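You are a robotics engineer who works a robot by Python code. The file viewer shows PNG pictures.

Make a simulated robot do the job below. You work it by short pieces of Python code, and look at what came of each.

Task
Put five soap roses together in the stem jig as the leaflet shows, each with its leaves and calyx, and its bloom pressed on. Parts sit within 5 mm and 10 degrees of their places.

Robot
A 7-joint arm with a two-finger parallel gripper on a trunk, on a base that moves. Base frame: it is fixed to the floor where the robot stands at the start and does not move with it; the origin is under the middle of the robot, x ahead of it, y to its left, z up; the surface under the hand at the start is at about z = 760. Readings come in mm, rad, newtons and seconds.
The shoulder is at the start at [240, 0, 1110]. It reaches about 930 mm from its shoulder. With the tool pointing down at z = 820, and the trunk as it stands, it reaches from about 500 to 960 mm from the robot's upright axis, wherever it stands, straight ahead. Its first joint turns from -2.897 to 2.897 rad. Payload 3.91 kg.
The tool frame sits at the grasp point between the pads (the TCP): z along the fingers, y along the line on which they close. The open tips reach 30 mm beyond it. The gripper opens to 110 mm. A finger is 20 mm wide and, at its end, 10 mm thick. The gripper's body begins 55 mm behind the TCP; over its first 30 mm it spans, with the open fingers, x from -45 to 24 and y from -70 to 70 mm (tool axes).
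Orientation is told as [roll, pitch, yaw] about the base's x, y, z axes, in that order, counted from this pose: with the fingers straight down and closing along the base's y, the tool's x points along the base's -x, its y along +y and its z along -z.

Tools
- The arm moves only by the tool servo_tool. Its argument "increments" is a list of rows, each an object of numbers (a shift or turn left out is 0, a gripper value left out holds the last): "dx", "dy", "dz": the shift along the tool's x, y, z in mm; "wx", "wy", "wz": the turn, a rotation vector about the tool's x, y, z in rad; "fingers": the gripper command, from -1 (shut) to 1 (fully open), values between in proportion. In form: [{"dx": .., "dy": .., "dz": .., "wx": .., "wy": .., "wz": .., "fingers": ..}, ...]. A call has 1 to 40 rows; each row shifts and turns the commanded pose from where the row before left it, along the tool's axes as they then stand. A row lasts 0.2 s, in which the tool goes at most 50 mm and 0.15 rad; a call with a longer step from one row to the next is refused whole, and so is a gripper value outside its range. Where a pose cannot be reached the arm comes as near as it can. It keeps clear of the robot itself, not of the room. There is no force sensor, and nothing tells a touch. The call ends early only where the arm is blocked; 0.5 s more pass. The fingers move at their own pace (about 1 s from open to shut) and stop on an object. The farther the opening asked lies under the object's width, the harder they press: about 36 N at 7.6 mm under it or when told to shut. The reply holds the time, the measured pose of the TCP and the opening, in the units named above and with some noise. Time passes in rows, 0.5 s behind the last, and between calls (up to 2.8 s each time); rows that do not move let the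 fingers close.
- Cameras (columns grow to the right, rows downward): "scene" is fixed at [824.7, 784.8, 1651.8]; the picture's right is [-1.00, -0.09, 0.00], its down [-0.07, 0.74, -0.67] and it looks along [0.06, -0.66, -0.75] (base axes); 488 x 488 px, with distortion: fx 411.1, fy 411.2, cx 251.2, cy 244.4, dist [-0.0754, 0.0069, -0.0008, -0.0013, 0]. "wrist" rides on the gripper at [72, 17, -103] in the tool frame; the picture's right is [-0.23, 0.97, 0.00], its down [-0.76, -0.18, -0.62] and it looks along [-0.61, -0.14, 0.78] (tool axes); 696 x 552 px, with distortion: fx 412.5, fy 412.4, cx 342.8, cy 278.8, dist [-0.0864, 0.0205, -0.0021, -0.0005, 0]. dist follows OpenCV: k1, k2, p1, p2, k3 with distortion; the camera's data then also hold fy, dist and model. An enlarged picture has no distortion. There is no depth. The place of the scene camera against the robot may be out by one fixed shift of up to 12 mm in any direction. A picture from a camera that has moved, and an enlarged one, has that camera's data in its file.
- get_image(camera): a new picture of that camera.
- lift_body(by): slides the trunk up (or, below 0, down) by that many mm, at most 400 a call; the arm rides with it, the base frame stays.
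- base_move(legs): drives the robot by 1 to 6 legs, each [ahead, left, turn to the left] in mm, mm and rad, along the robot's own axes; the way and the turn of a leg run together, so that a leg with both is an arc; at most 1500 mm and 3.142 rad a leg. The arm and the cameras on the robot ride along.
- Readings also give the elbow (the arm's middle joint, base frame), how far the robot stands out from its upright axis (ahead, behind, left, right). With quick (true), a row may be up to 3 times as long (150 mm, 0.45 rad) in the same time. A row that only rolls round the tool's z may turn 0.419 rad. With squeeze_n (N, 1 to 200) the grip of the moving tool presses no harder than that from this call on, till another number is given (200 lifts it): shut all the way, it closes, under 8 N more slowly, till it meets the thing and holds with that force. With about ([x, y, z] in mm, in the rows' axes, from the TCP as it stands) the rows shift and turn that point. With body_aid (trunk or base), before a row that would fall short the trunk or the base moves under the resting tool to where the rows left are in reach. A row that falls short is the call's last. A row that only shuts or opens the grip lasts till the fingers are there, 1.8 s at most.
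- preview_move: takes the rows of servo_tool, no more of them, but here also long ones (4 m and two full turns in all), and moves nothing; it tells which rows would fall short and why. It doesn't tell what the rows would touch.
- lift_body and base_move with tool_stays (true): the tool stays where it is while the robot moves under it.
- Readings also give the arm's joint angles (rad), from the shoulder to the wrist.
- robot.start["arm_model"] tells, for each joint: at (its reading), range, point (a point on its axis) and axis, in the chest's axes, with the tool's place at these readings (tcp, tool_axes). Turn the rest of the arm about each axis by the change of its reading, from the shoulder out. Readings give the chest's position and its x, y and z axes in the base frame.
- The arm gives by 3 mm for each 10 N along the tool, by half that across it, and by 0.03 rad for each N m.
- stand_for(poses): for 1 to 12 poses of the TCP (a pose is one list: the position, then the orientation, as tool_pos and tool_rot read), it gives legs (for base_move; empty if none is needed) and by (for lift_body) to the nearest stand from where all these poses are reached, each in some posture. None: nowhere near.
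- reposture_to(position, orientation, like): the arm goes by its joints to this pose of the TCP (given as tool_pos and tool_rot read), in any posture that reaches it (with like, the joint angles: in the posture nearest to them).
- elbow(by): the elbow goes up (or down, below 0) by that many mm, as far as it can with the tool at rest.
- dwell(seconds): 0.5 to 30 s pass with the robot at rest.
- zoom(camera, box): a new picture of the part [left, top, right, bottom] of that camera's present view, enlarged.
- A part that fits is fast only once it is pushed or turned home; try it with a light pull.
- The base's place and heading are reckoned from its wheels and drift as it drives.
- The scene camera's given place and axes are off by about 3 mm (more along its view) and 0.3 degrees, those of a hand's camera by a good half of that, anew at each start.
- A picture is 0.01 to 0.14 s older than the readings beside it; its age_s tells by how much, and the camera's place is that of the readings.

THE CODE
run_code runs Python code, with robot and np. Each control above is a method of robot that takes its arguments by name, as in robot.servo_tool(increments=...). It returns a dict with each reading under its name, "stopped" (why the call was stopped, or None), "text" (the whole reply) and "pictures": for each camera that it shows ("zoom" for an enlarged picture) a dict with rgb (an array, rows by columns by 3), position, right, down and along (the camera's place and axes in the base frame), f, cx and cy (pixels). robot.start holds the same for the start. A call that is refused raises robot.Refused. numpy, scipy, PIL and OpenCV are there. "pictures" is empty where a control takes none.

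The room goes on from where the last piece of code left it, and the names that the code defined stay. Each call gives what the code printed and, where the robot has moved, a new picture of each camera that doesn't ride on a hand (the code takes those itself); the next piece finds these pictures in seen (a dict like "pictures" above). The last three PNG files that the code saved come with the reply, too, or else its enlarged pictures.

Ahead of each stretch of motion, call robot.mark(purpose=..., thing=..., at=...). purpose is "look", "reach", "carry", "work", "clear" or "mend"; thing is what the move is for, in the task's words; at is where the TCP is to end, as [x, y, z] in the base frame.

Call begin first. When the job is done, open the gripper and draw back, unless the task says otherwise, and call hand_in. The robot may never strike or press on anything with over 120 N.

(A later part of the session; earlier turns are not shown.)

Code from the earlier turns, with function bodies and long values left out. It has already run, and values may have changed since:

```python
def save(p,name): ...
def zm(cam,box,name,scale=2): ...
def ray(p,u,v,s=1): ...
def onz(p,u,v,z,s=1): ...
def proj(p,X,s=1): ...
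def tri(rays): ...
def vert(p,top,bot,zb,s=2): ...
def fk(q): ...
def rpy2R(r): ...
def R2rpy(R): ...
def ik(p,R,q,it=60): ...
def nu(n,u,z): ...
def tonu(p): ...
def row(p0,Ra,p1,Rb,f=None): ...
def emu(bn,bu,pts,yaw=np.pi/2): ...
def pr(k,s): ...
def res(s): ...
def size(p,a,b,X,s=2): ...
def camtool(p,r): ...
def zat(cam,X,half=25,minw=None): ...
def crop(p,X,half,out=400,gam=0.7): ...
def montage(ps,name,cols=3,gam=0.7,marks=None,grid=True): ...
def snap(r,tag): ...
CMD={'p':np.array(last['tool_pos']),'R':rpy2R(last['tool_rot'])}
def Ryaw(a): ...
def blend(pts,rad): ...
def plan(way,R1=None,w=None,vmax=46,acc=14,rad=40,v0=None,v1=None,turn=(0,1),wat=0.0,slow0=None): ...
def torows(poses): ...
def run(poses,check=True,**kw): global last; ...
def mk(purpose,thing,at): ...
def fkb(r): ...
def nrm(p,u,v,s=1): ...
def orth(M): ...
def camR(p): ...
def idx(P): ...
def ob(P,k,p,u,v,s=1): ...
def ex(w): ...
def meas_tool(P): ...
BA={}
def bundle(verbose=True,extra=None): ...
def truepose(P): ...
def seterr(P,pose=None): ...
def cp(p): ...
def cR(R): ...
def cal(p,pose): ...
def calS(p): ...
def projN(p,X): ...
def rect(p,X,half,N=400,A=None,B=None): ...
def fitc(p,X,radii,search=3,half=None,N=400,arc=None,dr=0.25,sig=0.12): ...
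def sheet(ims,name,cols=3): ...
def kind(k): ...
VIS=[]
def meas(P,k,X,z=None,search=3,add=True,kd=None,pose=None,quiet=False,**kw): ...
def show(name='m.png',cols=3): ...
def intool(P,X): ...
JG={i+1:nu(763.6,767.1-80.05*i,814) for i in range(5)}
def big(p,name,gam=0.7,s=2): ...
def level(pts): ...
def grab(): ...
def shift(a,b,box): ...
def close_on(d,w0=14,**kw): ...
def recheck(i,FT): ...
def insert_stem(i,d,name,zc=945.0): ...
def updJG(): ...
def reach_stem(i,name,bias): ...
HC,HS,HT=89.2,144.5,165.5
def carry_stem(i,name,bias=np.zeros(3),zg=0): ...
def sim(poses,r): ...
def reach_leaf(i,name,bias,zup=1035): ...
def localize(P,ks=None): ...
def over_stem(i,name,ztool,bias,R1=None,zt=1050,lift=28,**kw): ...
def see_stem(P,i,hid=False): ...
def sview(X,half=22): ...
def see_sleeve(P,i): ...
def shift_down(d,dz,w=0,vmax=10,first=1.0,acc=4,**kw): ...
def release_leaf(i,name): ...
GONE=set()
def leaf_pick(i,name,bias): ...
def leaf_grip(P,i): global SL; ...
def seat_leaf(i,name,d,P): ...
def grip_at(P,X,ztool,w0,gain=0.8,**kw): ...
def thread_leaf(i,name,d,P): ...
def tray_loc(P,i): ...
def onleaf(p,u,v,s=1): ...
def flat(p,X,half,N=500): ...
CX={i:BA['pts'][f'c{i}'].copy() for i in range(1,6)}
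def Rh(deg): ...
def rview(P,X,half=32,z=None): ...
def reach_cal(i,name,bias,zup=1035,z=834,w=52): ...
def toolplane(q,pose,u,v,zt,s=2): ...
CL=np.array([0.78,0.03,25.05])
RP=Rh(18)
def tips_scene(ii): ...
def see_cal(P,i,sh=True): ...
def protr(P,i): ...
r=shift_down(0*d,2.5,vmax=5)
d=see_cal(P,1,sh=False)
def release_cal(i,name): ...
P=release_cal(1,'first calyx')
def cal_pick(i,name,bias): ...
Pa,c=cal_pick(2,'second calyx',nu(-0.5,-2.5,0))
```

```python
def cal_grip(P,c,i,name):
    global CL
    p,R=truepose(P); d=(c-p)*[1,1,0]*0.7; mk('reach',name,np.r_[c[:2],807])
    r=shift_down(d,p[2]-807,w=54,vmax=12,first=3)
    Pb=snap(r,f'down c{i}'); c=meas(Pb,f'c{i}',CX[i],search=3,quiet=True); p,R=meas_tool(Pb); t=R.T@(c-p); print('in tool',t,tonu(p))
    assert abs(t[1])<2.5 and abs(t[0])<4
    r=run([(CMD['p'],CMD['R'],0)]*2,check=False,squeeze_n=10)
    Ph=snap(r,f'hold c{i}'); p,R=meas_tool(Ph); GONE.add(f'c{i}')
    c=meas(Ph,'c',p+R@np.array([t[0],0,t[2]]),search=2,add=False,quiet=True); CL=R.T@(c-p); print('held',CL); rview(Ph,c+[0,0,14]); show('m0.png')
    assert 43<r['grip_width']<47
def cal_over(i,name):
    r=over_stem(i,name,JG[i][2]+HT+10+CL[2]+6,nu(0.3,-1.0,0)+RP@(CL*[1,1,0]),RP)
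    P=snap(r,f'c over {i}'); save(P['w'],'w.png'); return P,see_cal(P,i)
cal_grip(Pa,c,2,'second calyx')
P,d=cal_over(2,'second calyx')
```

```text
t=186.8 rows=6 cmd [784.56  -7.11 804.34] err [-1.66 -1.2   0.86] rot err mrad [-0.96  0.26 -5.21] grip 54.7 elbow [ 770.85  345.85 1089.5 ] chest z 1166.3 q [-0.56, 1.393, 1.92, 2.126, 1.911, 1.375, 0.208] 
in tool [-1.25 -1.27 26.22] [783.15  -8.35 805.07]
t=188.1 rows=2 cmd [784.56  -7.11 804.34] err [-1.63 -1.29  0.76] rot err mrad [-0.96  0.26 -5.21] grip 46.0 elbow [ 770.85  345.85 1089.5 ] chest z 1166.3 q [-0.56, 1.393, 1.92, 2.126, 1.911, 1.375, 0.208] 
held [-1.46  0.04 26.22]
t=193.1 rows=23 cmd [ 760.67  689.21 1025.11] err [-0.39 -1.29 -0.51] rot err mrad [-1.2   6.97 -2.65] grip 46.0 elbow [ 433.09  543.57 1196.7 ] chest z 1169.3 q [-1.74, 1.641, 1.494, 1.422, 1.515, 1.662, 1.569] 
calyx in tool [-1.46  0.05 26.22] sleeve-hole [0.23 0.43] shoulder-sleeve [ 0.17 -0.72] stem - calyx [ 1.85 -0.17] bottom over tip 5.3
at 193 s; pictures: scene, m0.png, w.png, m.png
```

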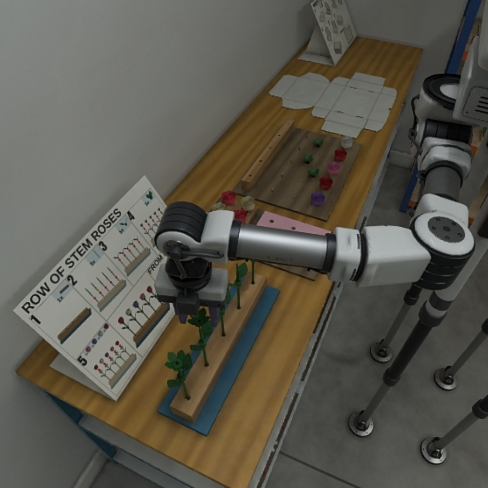

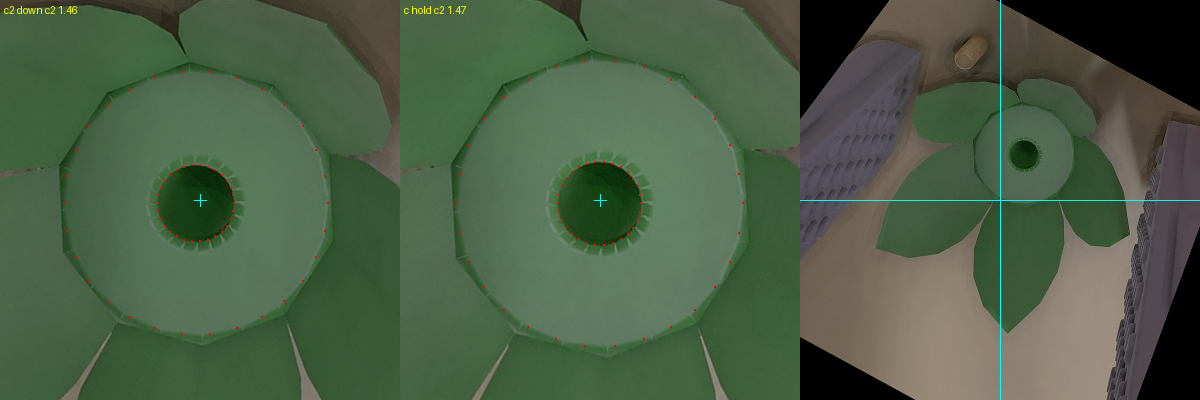

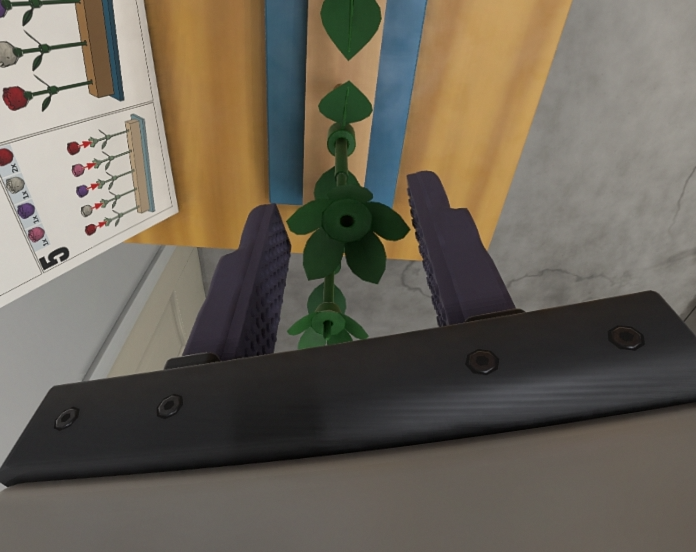

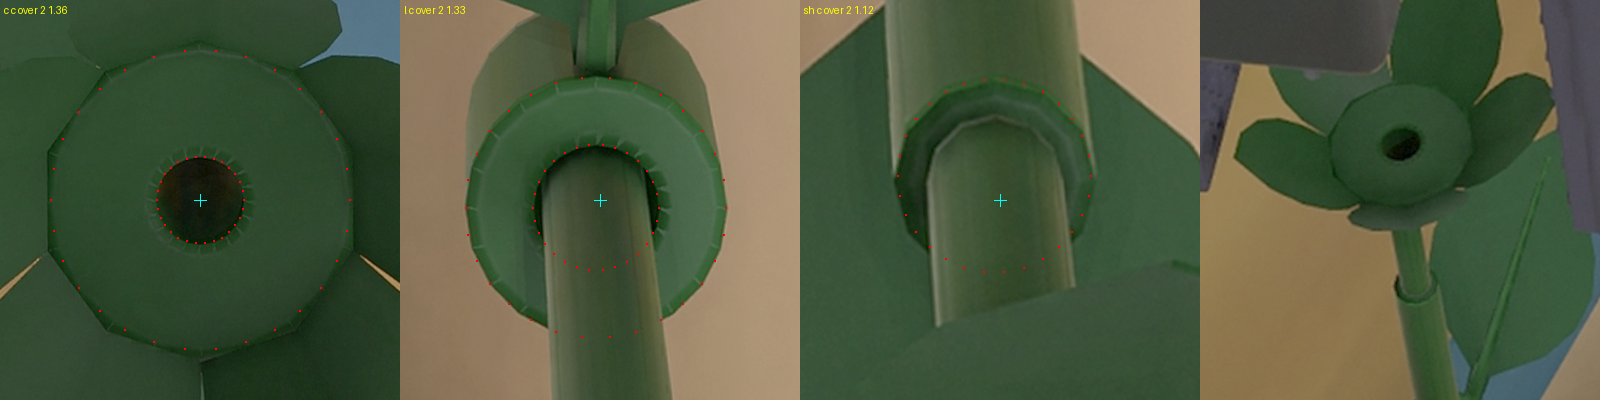

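```python
def cal_place(i,name,P,d):
    for k in range(3):
        p,R=truepose(P); h=p[2]-CL[2]-10-JG[i][2]-HT
        if np.linalg.norm(d)<0.95: break
        T=CMD['p']+0.7*d-[0,0,max(0,h-3.5)]; mk('carry',name,T)
        r=run([(T,CMD['R'],0)],check=False); P=snap(r,f'c over {i} b'); d=see_cal(P,i)
    else: print('NOT ALIGNED'); return P
    mk('work',name,CMD['p']-[0,0,h+10]); r=shift_down(0.4*d,h+10,vmax=5)
    P=snap(r,f'c on {i}'); CL0=CL.copy(); p,R=meas_tool(P); c=meas(P,'c',p+R@CL,search=2.5,add=False,quiet=True); slip=np.linalg.norm(R.T@(c-p)-CL); h=p[2]-CL[2]-10-JG[i][2]-HT
    print('slip %.2f bottom over tip %.1f'%(slip,h))
    if slip>0.5 or h>-6: print('CAUGHT'); show('m0.png'); return P
    mk('work',name,CMD['p']-[0,0,h+21.5+2.5]); r=shift_down(0*d,h+21.5+2.5,vmax=6)
    P=snap(r,f'c home {i}'); hh=protr(P,i)
    if hh<10.3: print('NOT HOME'); show('m0.png'); return P
    return release_cal(i,name)
P=cal_place(2,'second calyx',P,d); save(P['w'],'w.png')
```

```text
t=193.7 rows=1 cmd [ 761.97  689.09 1023.27] err [-0.56 -0.78  0.23] rot err mrad [ 1.28  2.52 -0.66] grip 46.0 elbow [ 432.84  543.37 1195.5 ] chest z 1169.3 q [-1.737, 1.639, 1.496, 1.419, 1.517, 1.66, 1.569] 
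calyx in tool [-1.46  0.05 26.22] sleeve-hole [0.06 1.  ] shoulder-sleeve [ 0.08 -0.73] stem - calyx [ 0.39 -0.36] bottom over tip 4.2
t=194.9 rows=4 cmd [ 762.12  688.95 1009.06] err [ 0.7  -2.26 -0.06] rot err mrad [ 1.28  2.52 -0.66] grip 46.0 elbow [ 430.06  549.18 1188.7 ] chest z 1169.3 q [-1.735, 1.621, 1.511, 1.424, 1.531, 1.642, 1.564] 
slip 0.00 bottom over tip -10.0
t=196.0 rows=3 cmd [762.12 688.95 995.09] err [-0.16  0.51  3.31] rot err mrad [ 1.32  5.68 -2.65] grip 46.0 elbow [ 433.    545.33 1182.4 ] chest z 1169.4 q [-1.735, 1.606, 1.525, 1.422, 1.545, 1.625, 1.569] 
tip stands out about 10.7
t=196.9 rows=2 cmd [762.12 688.95 997.59] err [-1.   -0.1   0.61] rot err mrad [-0.59  5.07 -2.66] grip 57.9 elbow [ 431.27  542.72 1185.3 ] chest z 1169.3 q [-1.738, 1.607, 1.524, 1.428, 1.545, 1.625, 1.566] 
calyx-hole [0.49 0.62]
at 197 s; pictures: scene, m.png, m0.png, w.png
```

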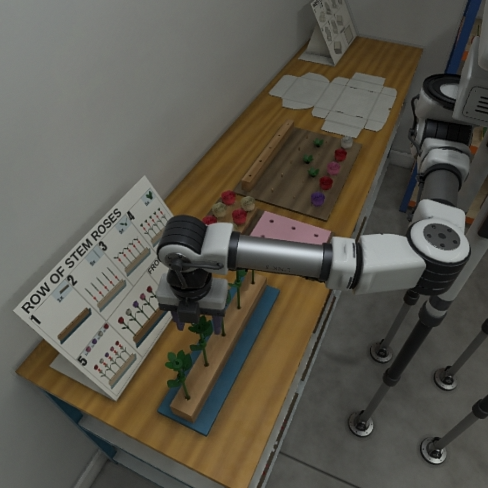

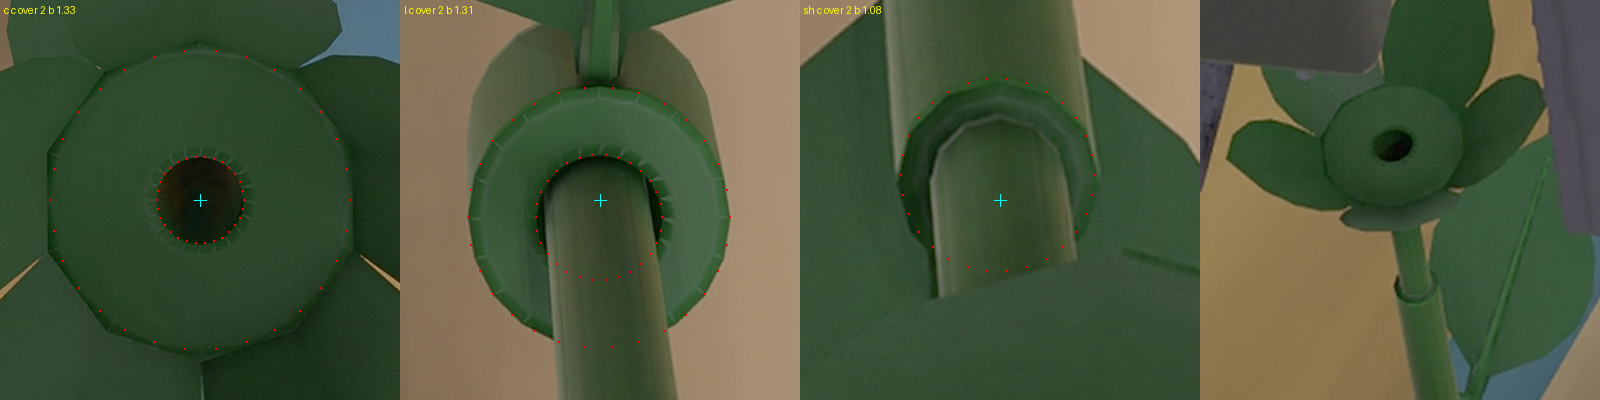

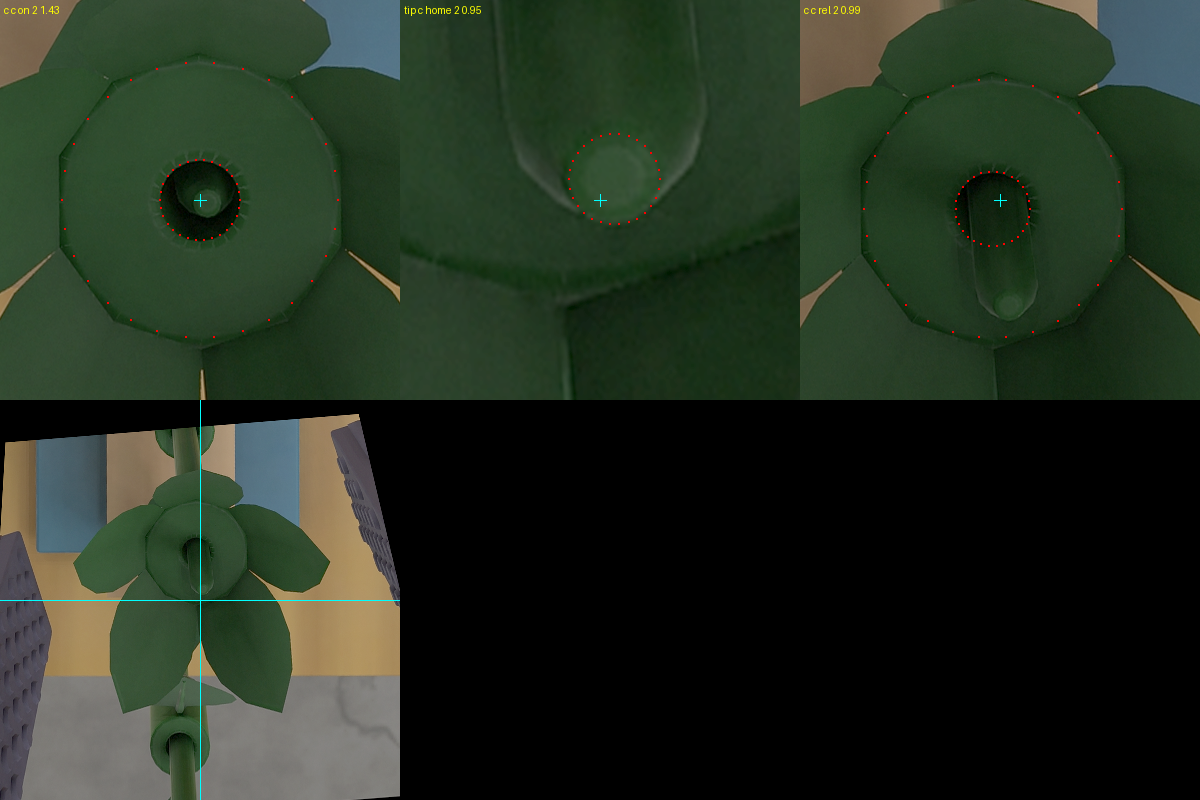

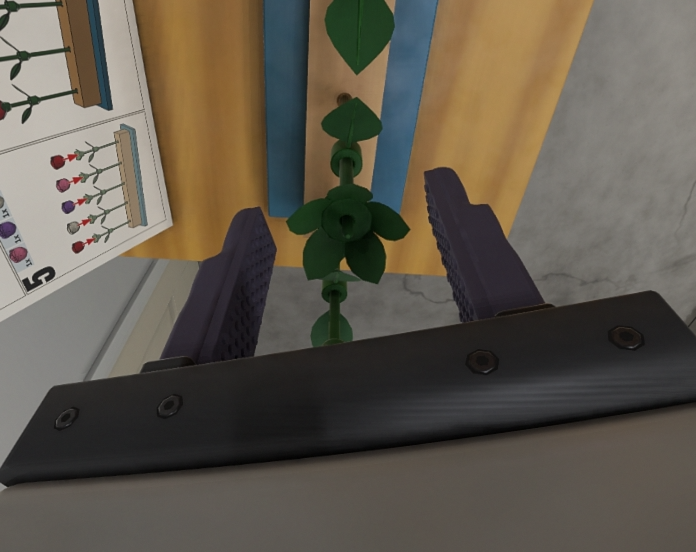

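```python
Pa,c=cal_pick(3,'third calyx',nu(-0.5,-1.2,1.0)); save(Pa['w'],'w.png')
```

```text
t=202.2 rows=23 cmd [776.66 -68.1  833.  ] err [-2.29 -1.57  0.5 ] rot err mrad [-1.3   2.51 -2.32] grip 54.8 elbow [ 797.65  286.78 1114.5 ] chest z 1169.7 q [-0.375, 1.445, 1.855, 2.07, 1.82, 1.382, 0.145] 
c3 [775.9  -69.16 778.86] d [-0.26  0.14] r [8.78 2.57] score 1.52
in tool [-1.05 -1.8  55.39] tool [773.95 -69.51 834.26]
at 202 s; pictures: scene, m.png, w.png
```

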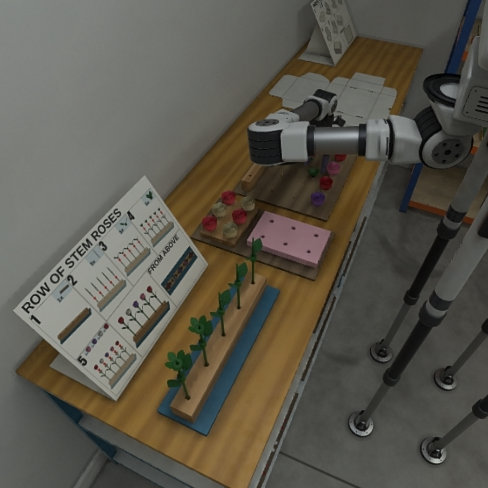

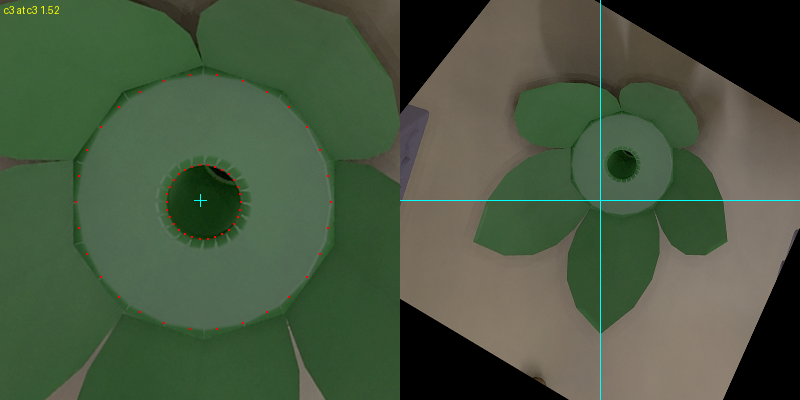

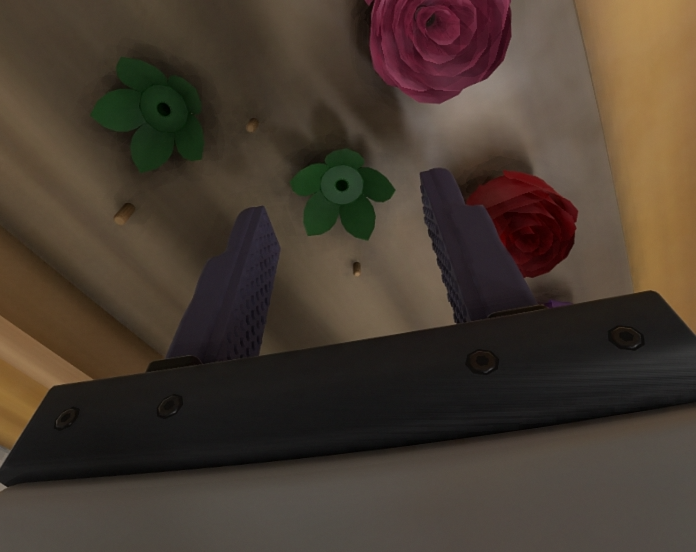

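```python
meas(Pa,'c4',CX[4],search=2,quiet=True); VIS.clear(); localize(Pa)
Pa['z']['b3']=robot.zoom(camera='wrist',box=[355,0,525,135])['pictures']['zoom']; Pa['z']['b2']=robot.zoom(camera='wrist',box=[440,160,600,287])['pictures']['zoom']; PB3=Pa
cal_grip(Pa,CX[3],3,'third calyx')
P,d=cal_over(3,'third calyx')
```

```text
localized [774.09 -69.89 834.82] shift [ 0.13 -0.38  0.56] res 0.3 ['c3', 'c4']
t=203.5 rows=5 cmd [778.11 -67.69 805.18] err [-0.03 -0.79  0.32] rot err mrad [-1.91  0.61 -2.32] grip 54.8 elbow [ 793.66  282.11 1103.  ] chest z 1169.7 q [-0.372, 1.412, 1.909, 2.03, 1.871, 1.342, 0.159] 
in tool [ 1.04  0.88 27.38] [778.01 -68.08 806.25]
t=204.9 rows=2 cmd [778.11 -67.69 805.18] err [ 0.   -0.88  0.32] rot err mrad [-1.91  0.61 -2.32] grip 45.8 elbow [ 793.66  282.11 1103.  ] chest z 1169.7 q [-0.372, 1.412, 1.909, 2.03, 1.871, 1.342, 0.161] 
held [ 1.05 -0.   27.38]
t=209.7 rows=22 cmd [ 760.07  611.63 1026.25] err [ 0.29  0.9  -0.55] rot err mrad [-0.92  2.85 -2.66] grip 45.8 elbow [ 406.53  542.86 1197.8 ] chest z 1166.5 q [-1.805, 1.658, 1.485, 1.698, 1.473, 1.646, 1.356] 
calyx in tool [ 1.04  0.   27.38] sleeve-hole [ 0.26 -0.21] shoulder-sleeve [-0.2   0.29] stem - calyx [ 0.85 -1.4 ] bottom over tip 6.1
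at 210 s; pictures: scene, m0.png, w.png, m.png
```

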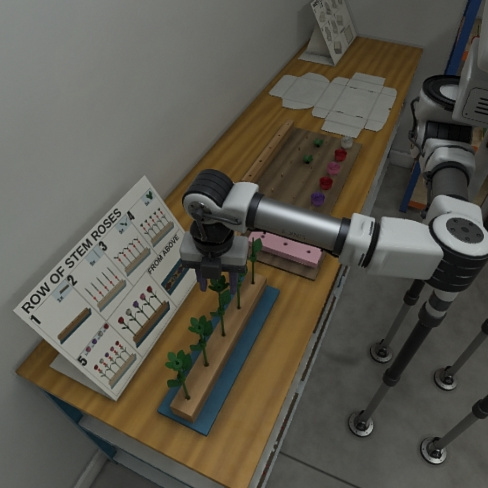

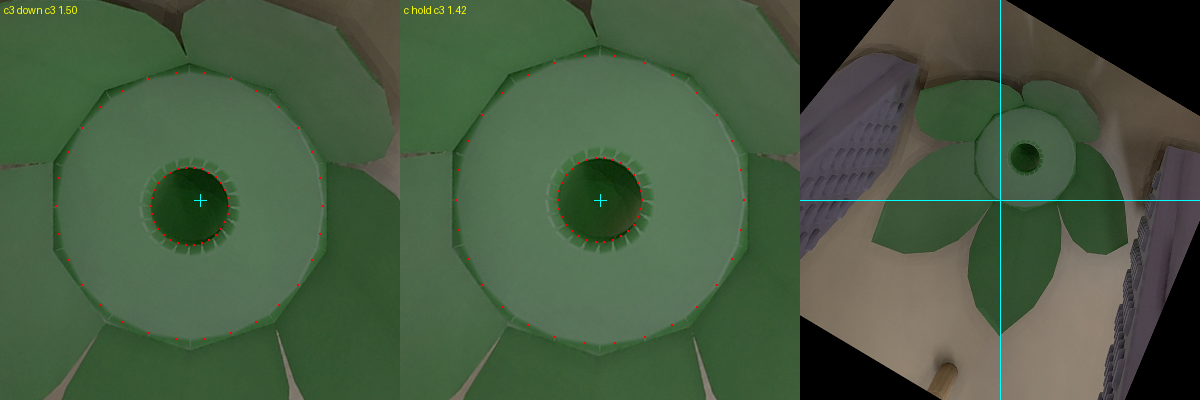

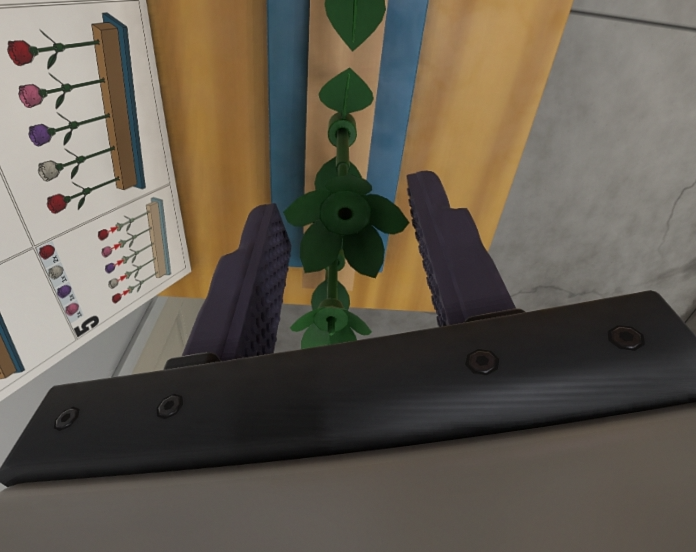

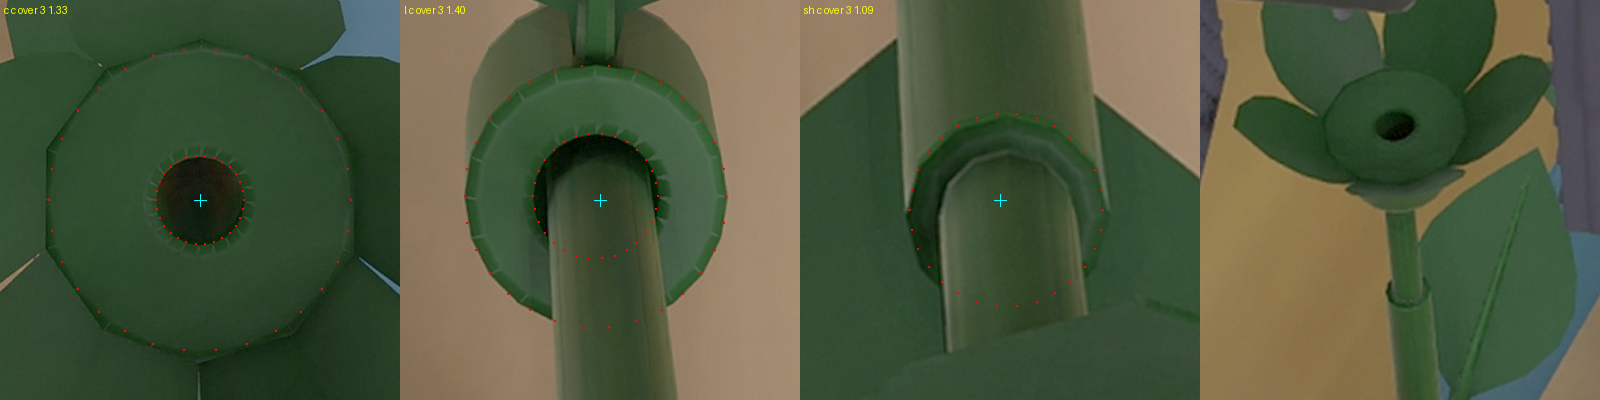

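```python
P=cal_place(3,'third calyx',P,d); save(P['w'],'w.png')
```

```text
t=210.2 rows=1 cmd [ 760.67  610.64 1023.69] err [-1.4  -1.36 -1.09] rot err mrad [ 0.98  3.47 -2.66] grip 45.8 elbow [ 406.08  541.43 1200.5 ] chest z 1166.5 q [-1.806, 1.656, 1.489, 1.709, 1.477, 1.642, 1.349] 
calyx in tool [ 1.04 -0.01 27.38] sleeve-hole [-0.14 -1.54] shoulder-sleeve [-0.14  0.2 ] stem - calyx [0.84 0.45] bottom over tip 2.8
t=211.3 rows=4 cmd [ 761.    610.82 1010.9 ] err [-1.04 -1.08 -0.5 ] rot err mrad [ 0.98  3.47 -2.66] grip 45.8 elbow [ 404.14  544.25 1195.4 ] chest z 1166.5 q [-1.806, 1.641, 1.508, 1.712, 1.494, 1.625, 1.347] 
slip 0.01 bottom over tip -9.4
t=212.5 rows=4 cmd [761.   610.82 996.33] err [-0.85 -1.33  1.77] rot err mrad [ 0.98  3.47 -2.66] grip 45.8 elbow [ 406.29  542.04 1183.6 ] chest z 1170.2 q [-1.806, 1.604, 1.515, 1.717, 1.531, 1.623, 1.346] 
tip stands out about 11.4
t=213.3 rows=2 cmd [761.   610.82 998.83] err [-1.5  -2.51  0.77] rot err mrad [ 0.98  3.47 -2.66] grip 57.9 elbow [ 406.35  540.36 1184.7 ] chest z 1170.2 q [-1.806, 1.606, 1.513, 1.717, 1.527, 1.625, 1.346] 
calyx-hole [-0.96  0.01]
at 214 s; pictures: scene, m.png, m0.png, w.png
```

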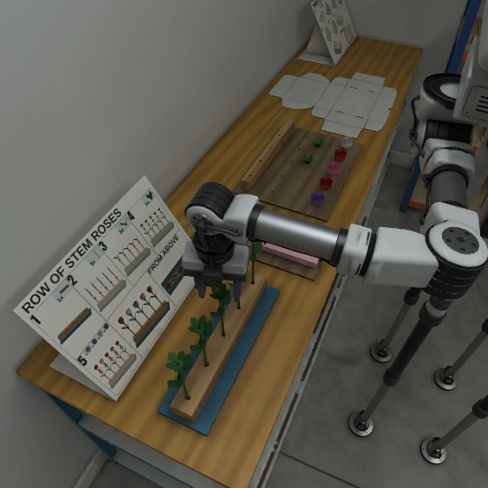

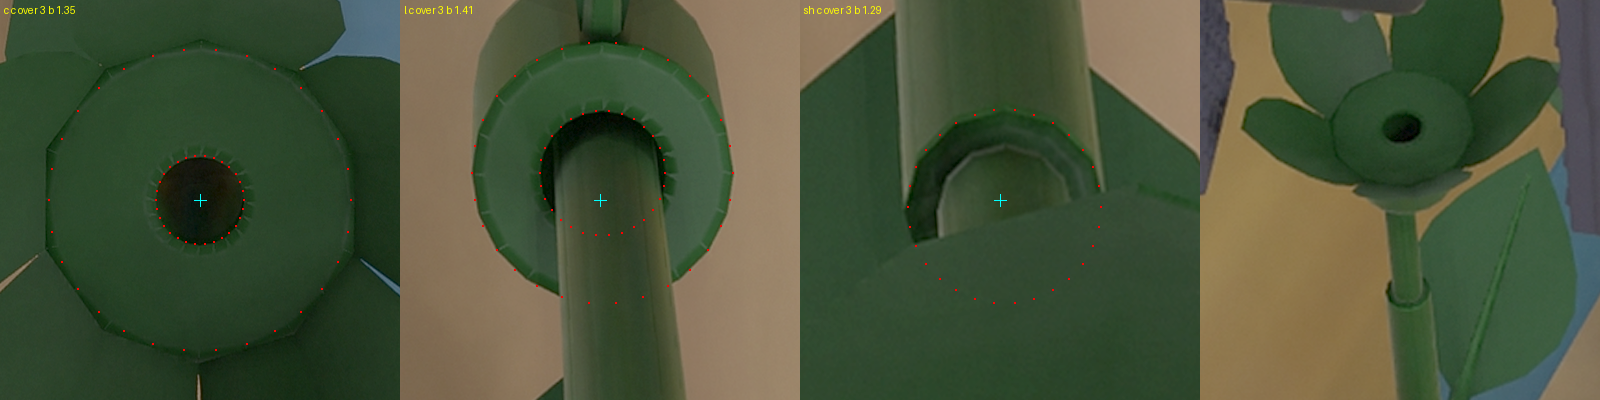

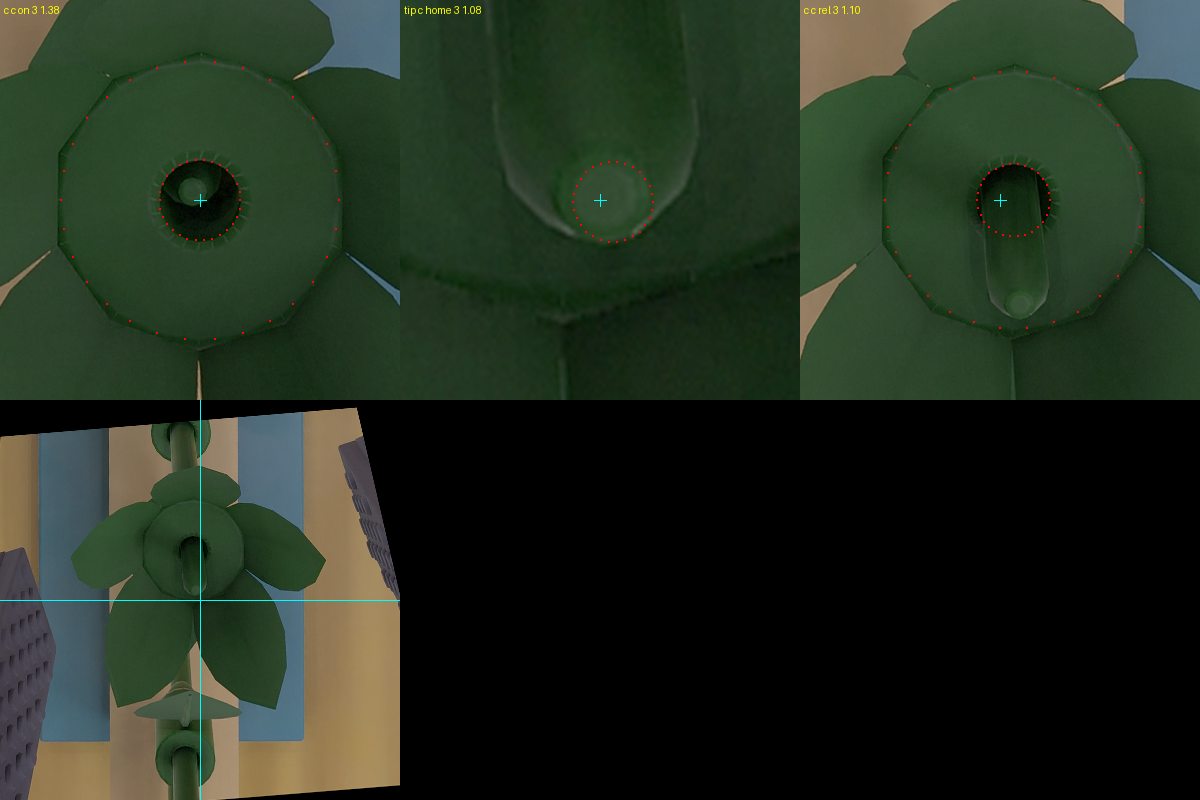

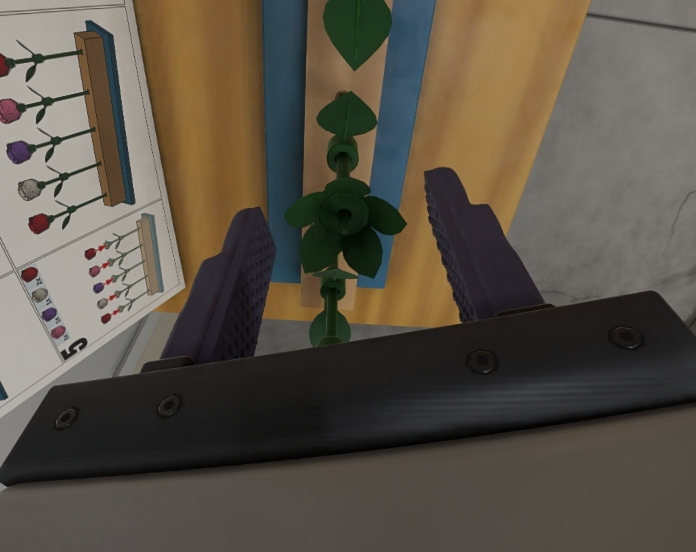

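```python
Pa,c=cal_pick(4,'fourth calyx',nu(-1.2,-1.2,1.0))
Pa['z']['w']=Pa['w']; PB4=Pa
cal_grip(Pa,c,4,'fourth calyx')
P,d=cal_over(4,'fourth calyx')
```

```text
t=218.8 rows=23 cmd [ 818.99 -130.32  833.  ] err [ 0.19  0.05 -0.8 ] rot err mrad [-4.88  3.19 -2.11] grip 54.2 elbow [ 814.57  221.4  1121.5 ] chest z 1167.2 q [-0.197, 1.468, 1.824, 1.813, 1.735, 1.347, -0.037] 
c4 [ 818.45 -130.7   778.87] d [0.66 0.82] r [8.76 2.57] score 1.55
in tool [-0.05  0.86 53.49] tool [ 819.42 -130.53  832.36]
t=220.0 rows=5 cmd [ 818.3  -130.44  807.64] err [-0.55 -1.82 -0.74] rot err mrad [-4.88  3.19 -2.11] grip 54.2 elbow [ 809.05  219.9  1106.4 ] chest z 1167.1 q [-0.188, 1.435, 1.862, 1.791, 1.772, 1.316, -0.037] 
in tool [-0.06 -0.89 28.31] [ 817.14 -131.55  807.18]
t=221.6 rows=2 cmd [ 818.3  -130.44  807.64] err [ 0.04  0.72 -0.34] rot err mrad [-4.88  3.19 -2.11] grip 42.7 elbow [ 809.39  218.64 1107.4 ] chest z 1167.1 q [-0.19, 1.435, 1.862, 1.792, 1.772, 1.316, -0.037] 
held [ 0.48  0.13 28.31]
Traceback (most recent call last):
  File "code84", line 4, in <module>
    cal_grip(Pa,c,4,'fourth calyx')
    ~~~~~~~~^^^^^^^^^^^^^^^^^^^^^^^
  File "code79", line 11, in cal_grip
    assert 43<r['grip_width']<47
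           ^^^^^^^^^^^^^^^^^^^^^
AssertionError
at 222 s; pictures: scene, m.png, m0.png
```

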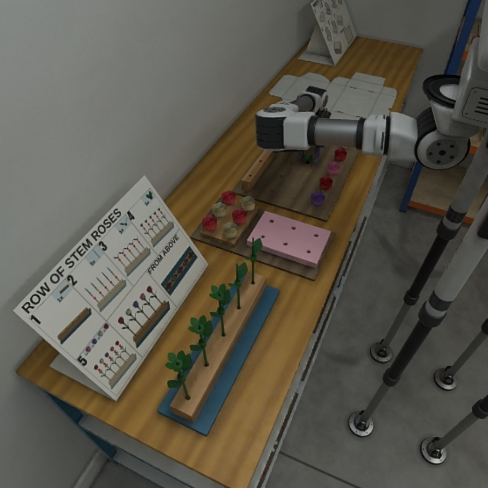

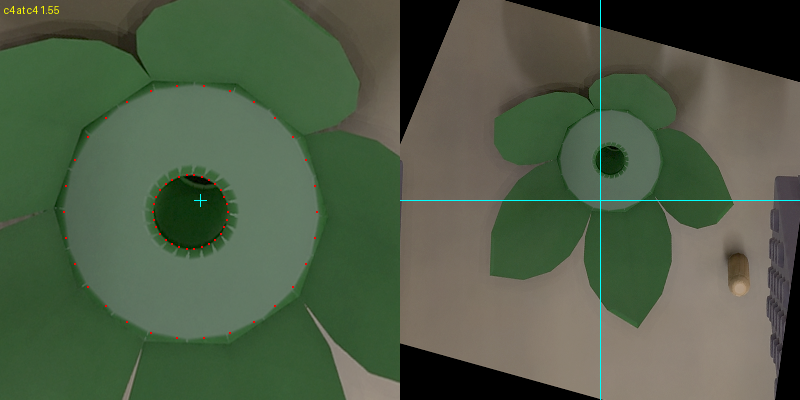

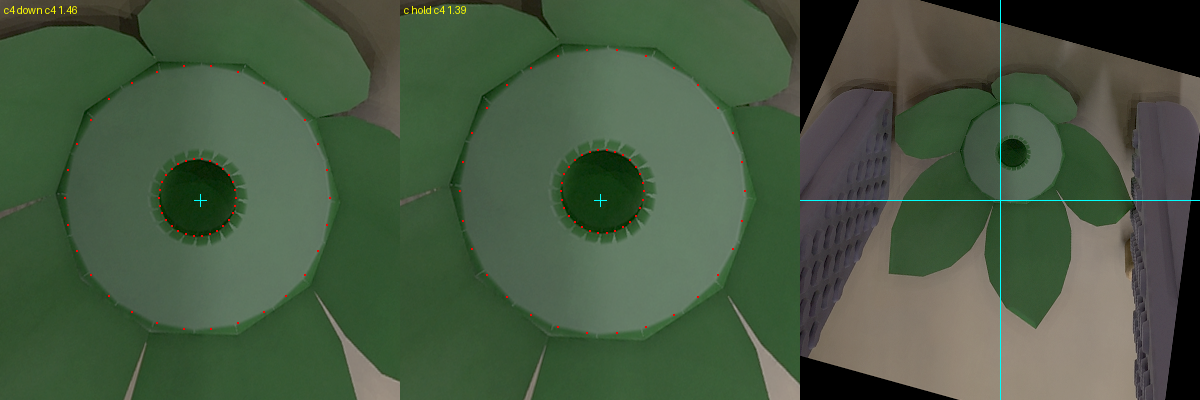

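```python
P,d=cal_over(4,'fourth calyx')
```

```text
t=226.5 rows=22 cmd [ 760.66  531.24 1027.2 ] err [-0.68 -0.63  1.5 ] rot err mrad [-0.62  1.9   1.34] grip 42.7 elbow [ 401.3   541.46 1203.4 ] chest z 1168.4 q [-1.824, 1.656, 1.463, 1.943, 1.452, 1.641, 1.127] 
calyx in tool [ 0.47  0.15 28.31] sleeve-hole [-0.09 -0.1 ] shoulder-sleeve [0.46 0.16] stem - calyx [1.34 0.06] bottom over tip 7.1
at 226 s; pictures: scene, w.png, m.png
```

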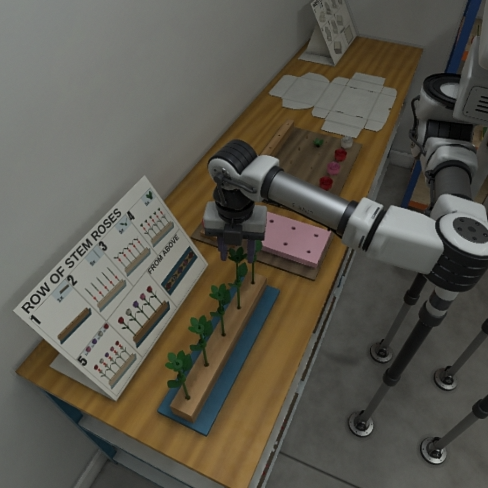

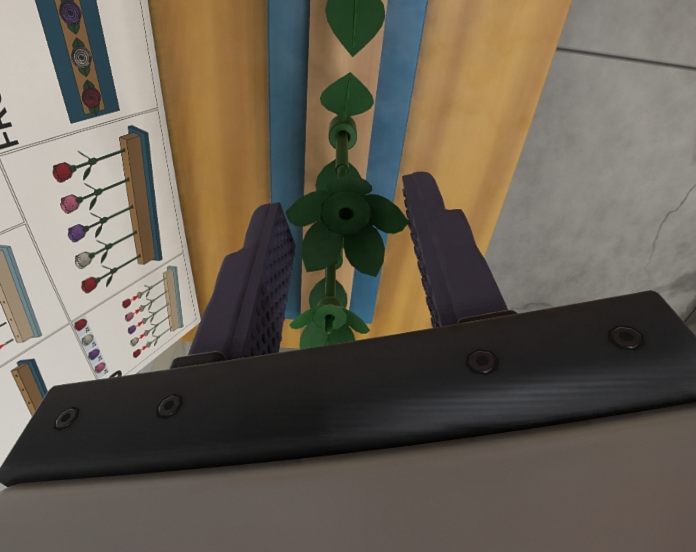

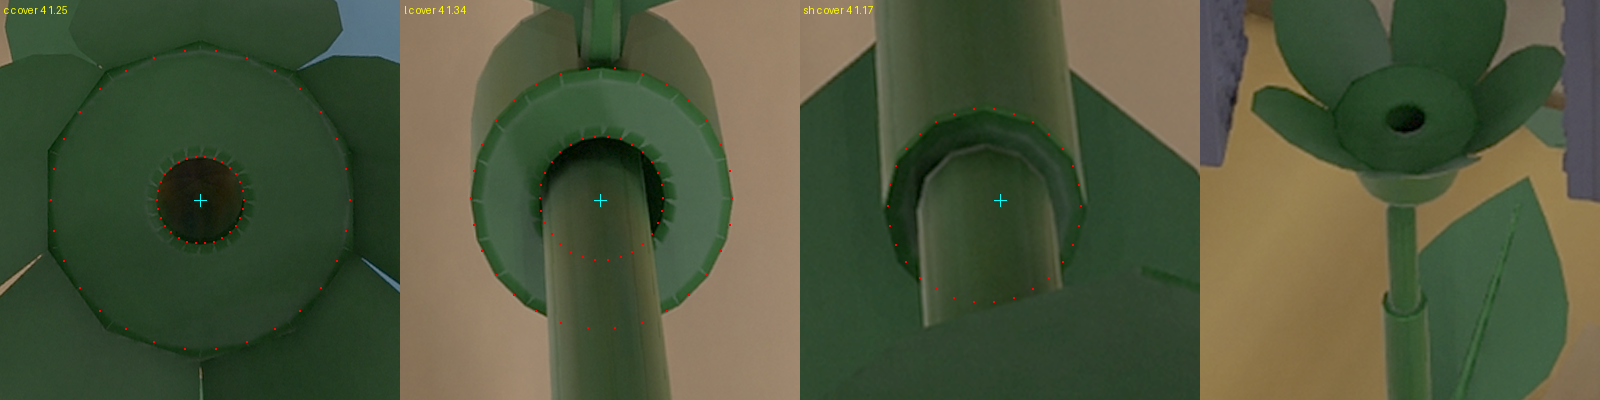

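```python
P=cal_place(4,'fourth calyx',P,d); save(P['w'],'w.png')
```

```text
t=227.0 rows=1 cmd [ 761.6   531.28 1023.58] err [ 0.78 -0.57 -0.08] rot err mrad [-0.62  1.9   1.34] grip 42.7 elbow [ 399.26  542.44 1202.3 ] chest z 1168.4 q [-1.82, 1.651, 1.471, 1.941, 1.459, 1.635, 1.127] 
calyx in tool [ 0.48  0.15 28.31] sleeve-hole [-0.09 -0.76] shoulder-sleeve [0.42 0.14] stem - calyx [ 0.17 -0.7 ] bottom over tip 2.5
t=228.1 rows=4 cmd [ 761.67  531.   1011.06] err [-0.93 -0.76  0.04] rot err mrad [-0.62  1.9   1.34] grip 42.7 elbow [ 399.38  538.77 1196.9 ] chest z 1168.4 q [-1.824, 1.635, 1.496, 1.948, 1.482, 1.618, 1.126] 
slip 0.02 bottom over tip -10.0
t=228.9 rows=3 cmd [761.67 531.   997.07] err [-1.21 -0.86  4.53] rot err mrad [ 0.62 -1.9   1.34] grip 42.7 elbow [ 400.4   540.72 1193.1 ] chest z 1168.6 q [-1.826, 1.621, 1.515, 1.951, 1.503, 1.602, 1.126] 
tip stands out about 10.8
t=229.7 rows=2 cmd [761.67 531.   999.57] err [-1.4  -0.92  0.03] rot err mrad [-1.28 -2.52  1.34] grip 57.9 elbow [ 400.97  540.28 1189.8 ] chest z 1168.4 q [-1.826, 1.621, 1.515, 1.953, 1.504, 1.6, 1.126] 
calyx-hole [-0.46  0.68]
at 230 s; pictures: scene, m.png, m0.png, w.png
```

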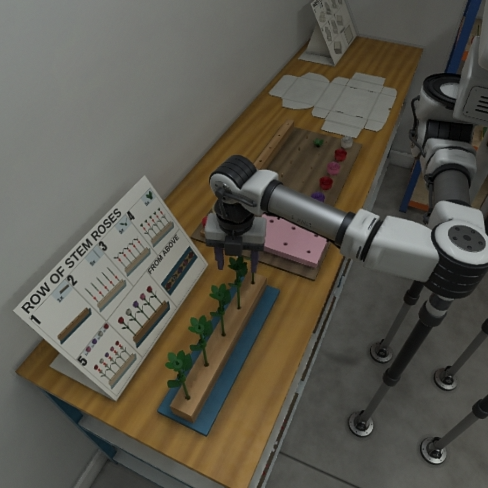

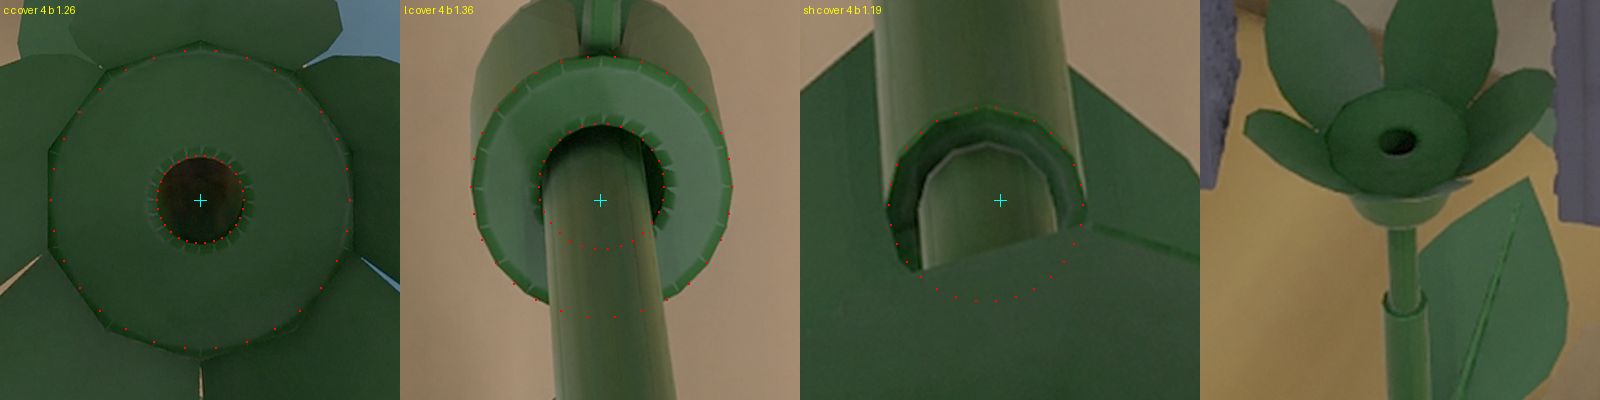

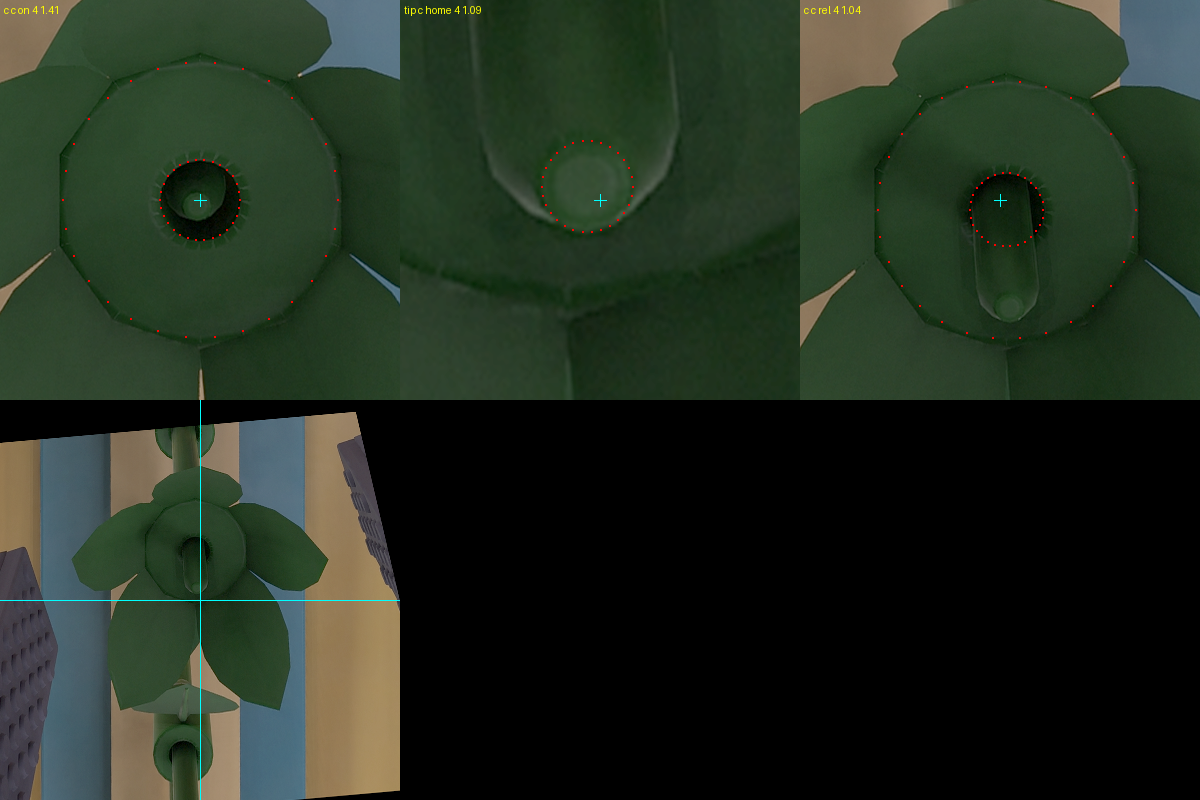

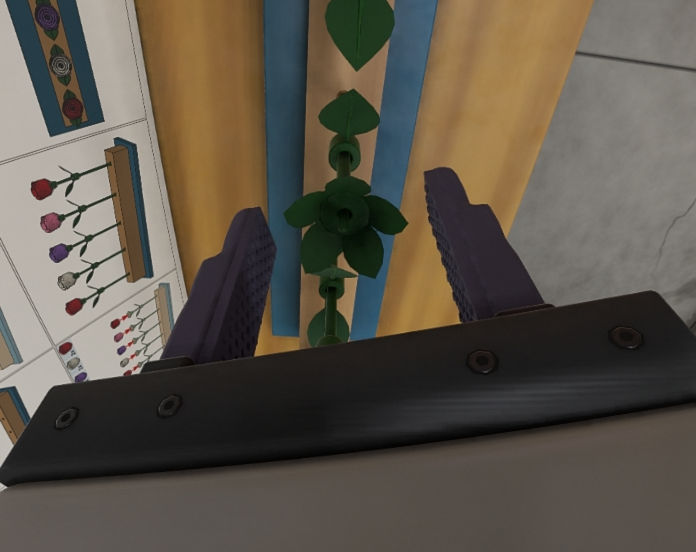

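```python
def cal_grip(P,c,i,name):
    global CL
    p,R=truepose(P); d=(c-p)*[1,1,0]*0.7; mk('reach',name,np.r_[c[:2],806])
    r=shift_down(d,p[2]-806,w=54,vmax=12,first=3)
    Pb=snap(r,f'down c{i}'); c=meas(Pb,f'c{i}',CX[i],search=3,quiet=True); p,R=meas_tool(Pb); t=R.T@(c-p); print('in tool',t,tonu(p))
    assert abs(t[1])<2.8 and abs(t[0])<4
    r=run([(CMD['p'],CMD['R'],0)]*2,check=False,squeeze_n=10)
    Ph=snap(r,f'hold c{i}'); p,R=meas_tool(Ph); GONE.add(f'c{i}')
    c=meas(Ph,'c',p+R@np.array([t[0],0,t[2]]),search=2,add=False,quiet=True); CL=R.T@(c-p); print('held',CL); rview(Ph,c+[0,0,14]); show('m0.png')
    assert 41<r['grip_width']<48
Pa,c=cal_pick(5,'fifth calyx',nu(-0.8,-1.5,0.5)); PB5=Pa
for k,X in (('b5',nu(721.5,-275.5,790)),('b4',nu(721.5,-191.5,790))): Pa['z'][k]=zat('wrist',X,38)
cal_grip(Pa,c,5,'fifth calyx')
P,d=cal_over(5,'fifth calyx')
```

```text
t=234.8 rows=23 cmd [ 816.26 -239.72  833.5 ] err [-2.56  0.86  1.5 ] rot err mrad [-4.4   3.1  -1.38] grip 54.9 elbow [ 807.28  111.65 1123.7 ] chest z 1167.6 q [0.103, 1.473, 1.796, 1.525, 1.658, 1.339, 0.154] 
c5 [ 816.03 -240.17  778.91] d [0.57 1.05] r [8.8  2.57] score 1.50
in tool [ 1.06 -3.18 56.22] tool [ 813.37 -238.12  835.13]
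t=236.3 rows=6 cmd [ 818.13 -241.16  804.37] err [-2.37 -1.76  2.13] rot err mrad [-4.4   3.1  -1.38] grip 54.9 elbow [ 803.34  106.25 1108.3 ] chest z 1167.6 q [0.126, 1.433, 1.826, 1.471, 1.684, 1.302, 0.173] 
in tool [-1.63  0.53 27.38] [ 815.73 -242.69  806.29]
t=237.9 rows=2 cmd [ 818.13 -241.16  804.37] err [-2.47 -1.79  2.13] rot err mrad [-4.4   3.1  -1.38] grip 44.6 elbow [ 803.34  106.25 1108.3 ] chest z 1167.6 q [0.126, 1.433, 1.826, 1.473, 1.684, 1.302, 0.173] 
held [-1.83 -0.02 27.38]
t=242.8 rows=22 cmd [ 761.47  449.03 1026.25] err [ 2.23 -0.91  0.35] rot err mrad [-2.85 -0.92 -1.66] grip 42.7 elbow [ 414.86  544.5  1203.5 ] chest z 1169.5 q [-1.782, 1.663, 1.447, 2.133, 1.424, 1.625, 0.897] 
calyx in tool [-1.9   0.01 27.38] sleeve-hole [-0.77 -0.72] shoulder-sleeve [ 0.5  -0.01] stem - calyx [-1.35 -0.14] bottom over tip 6.7
at 243 s; pictures: scene, m0.png, w.png, m.png
```

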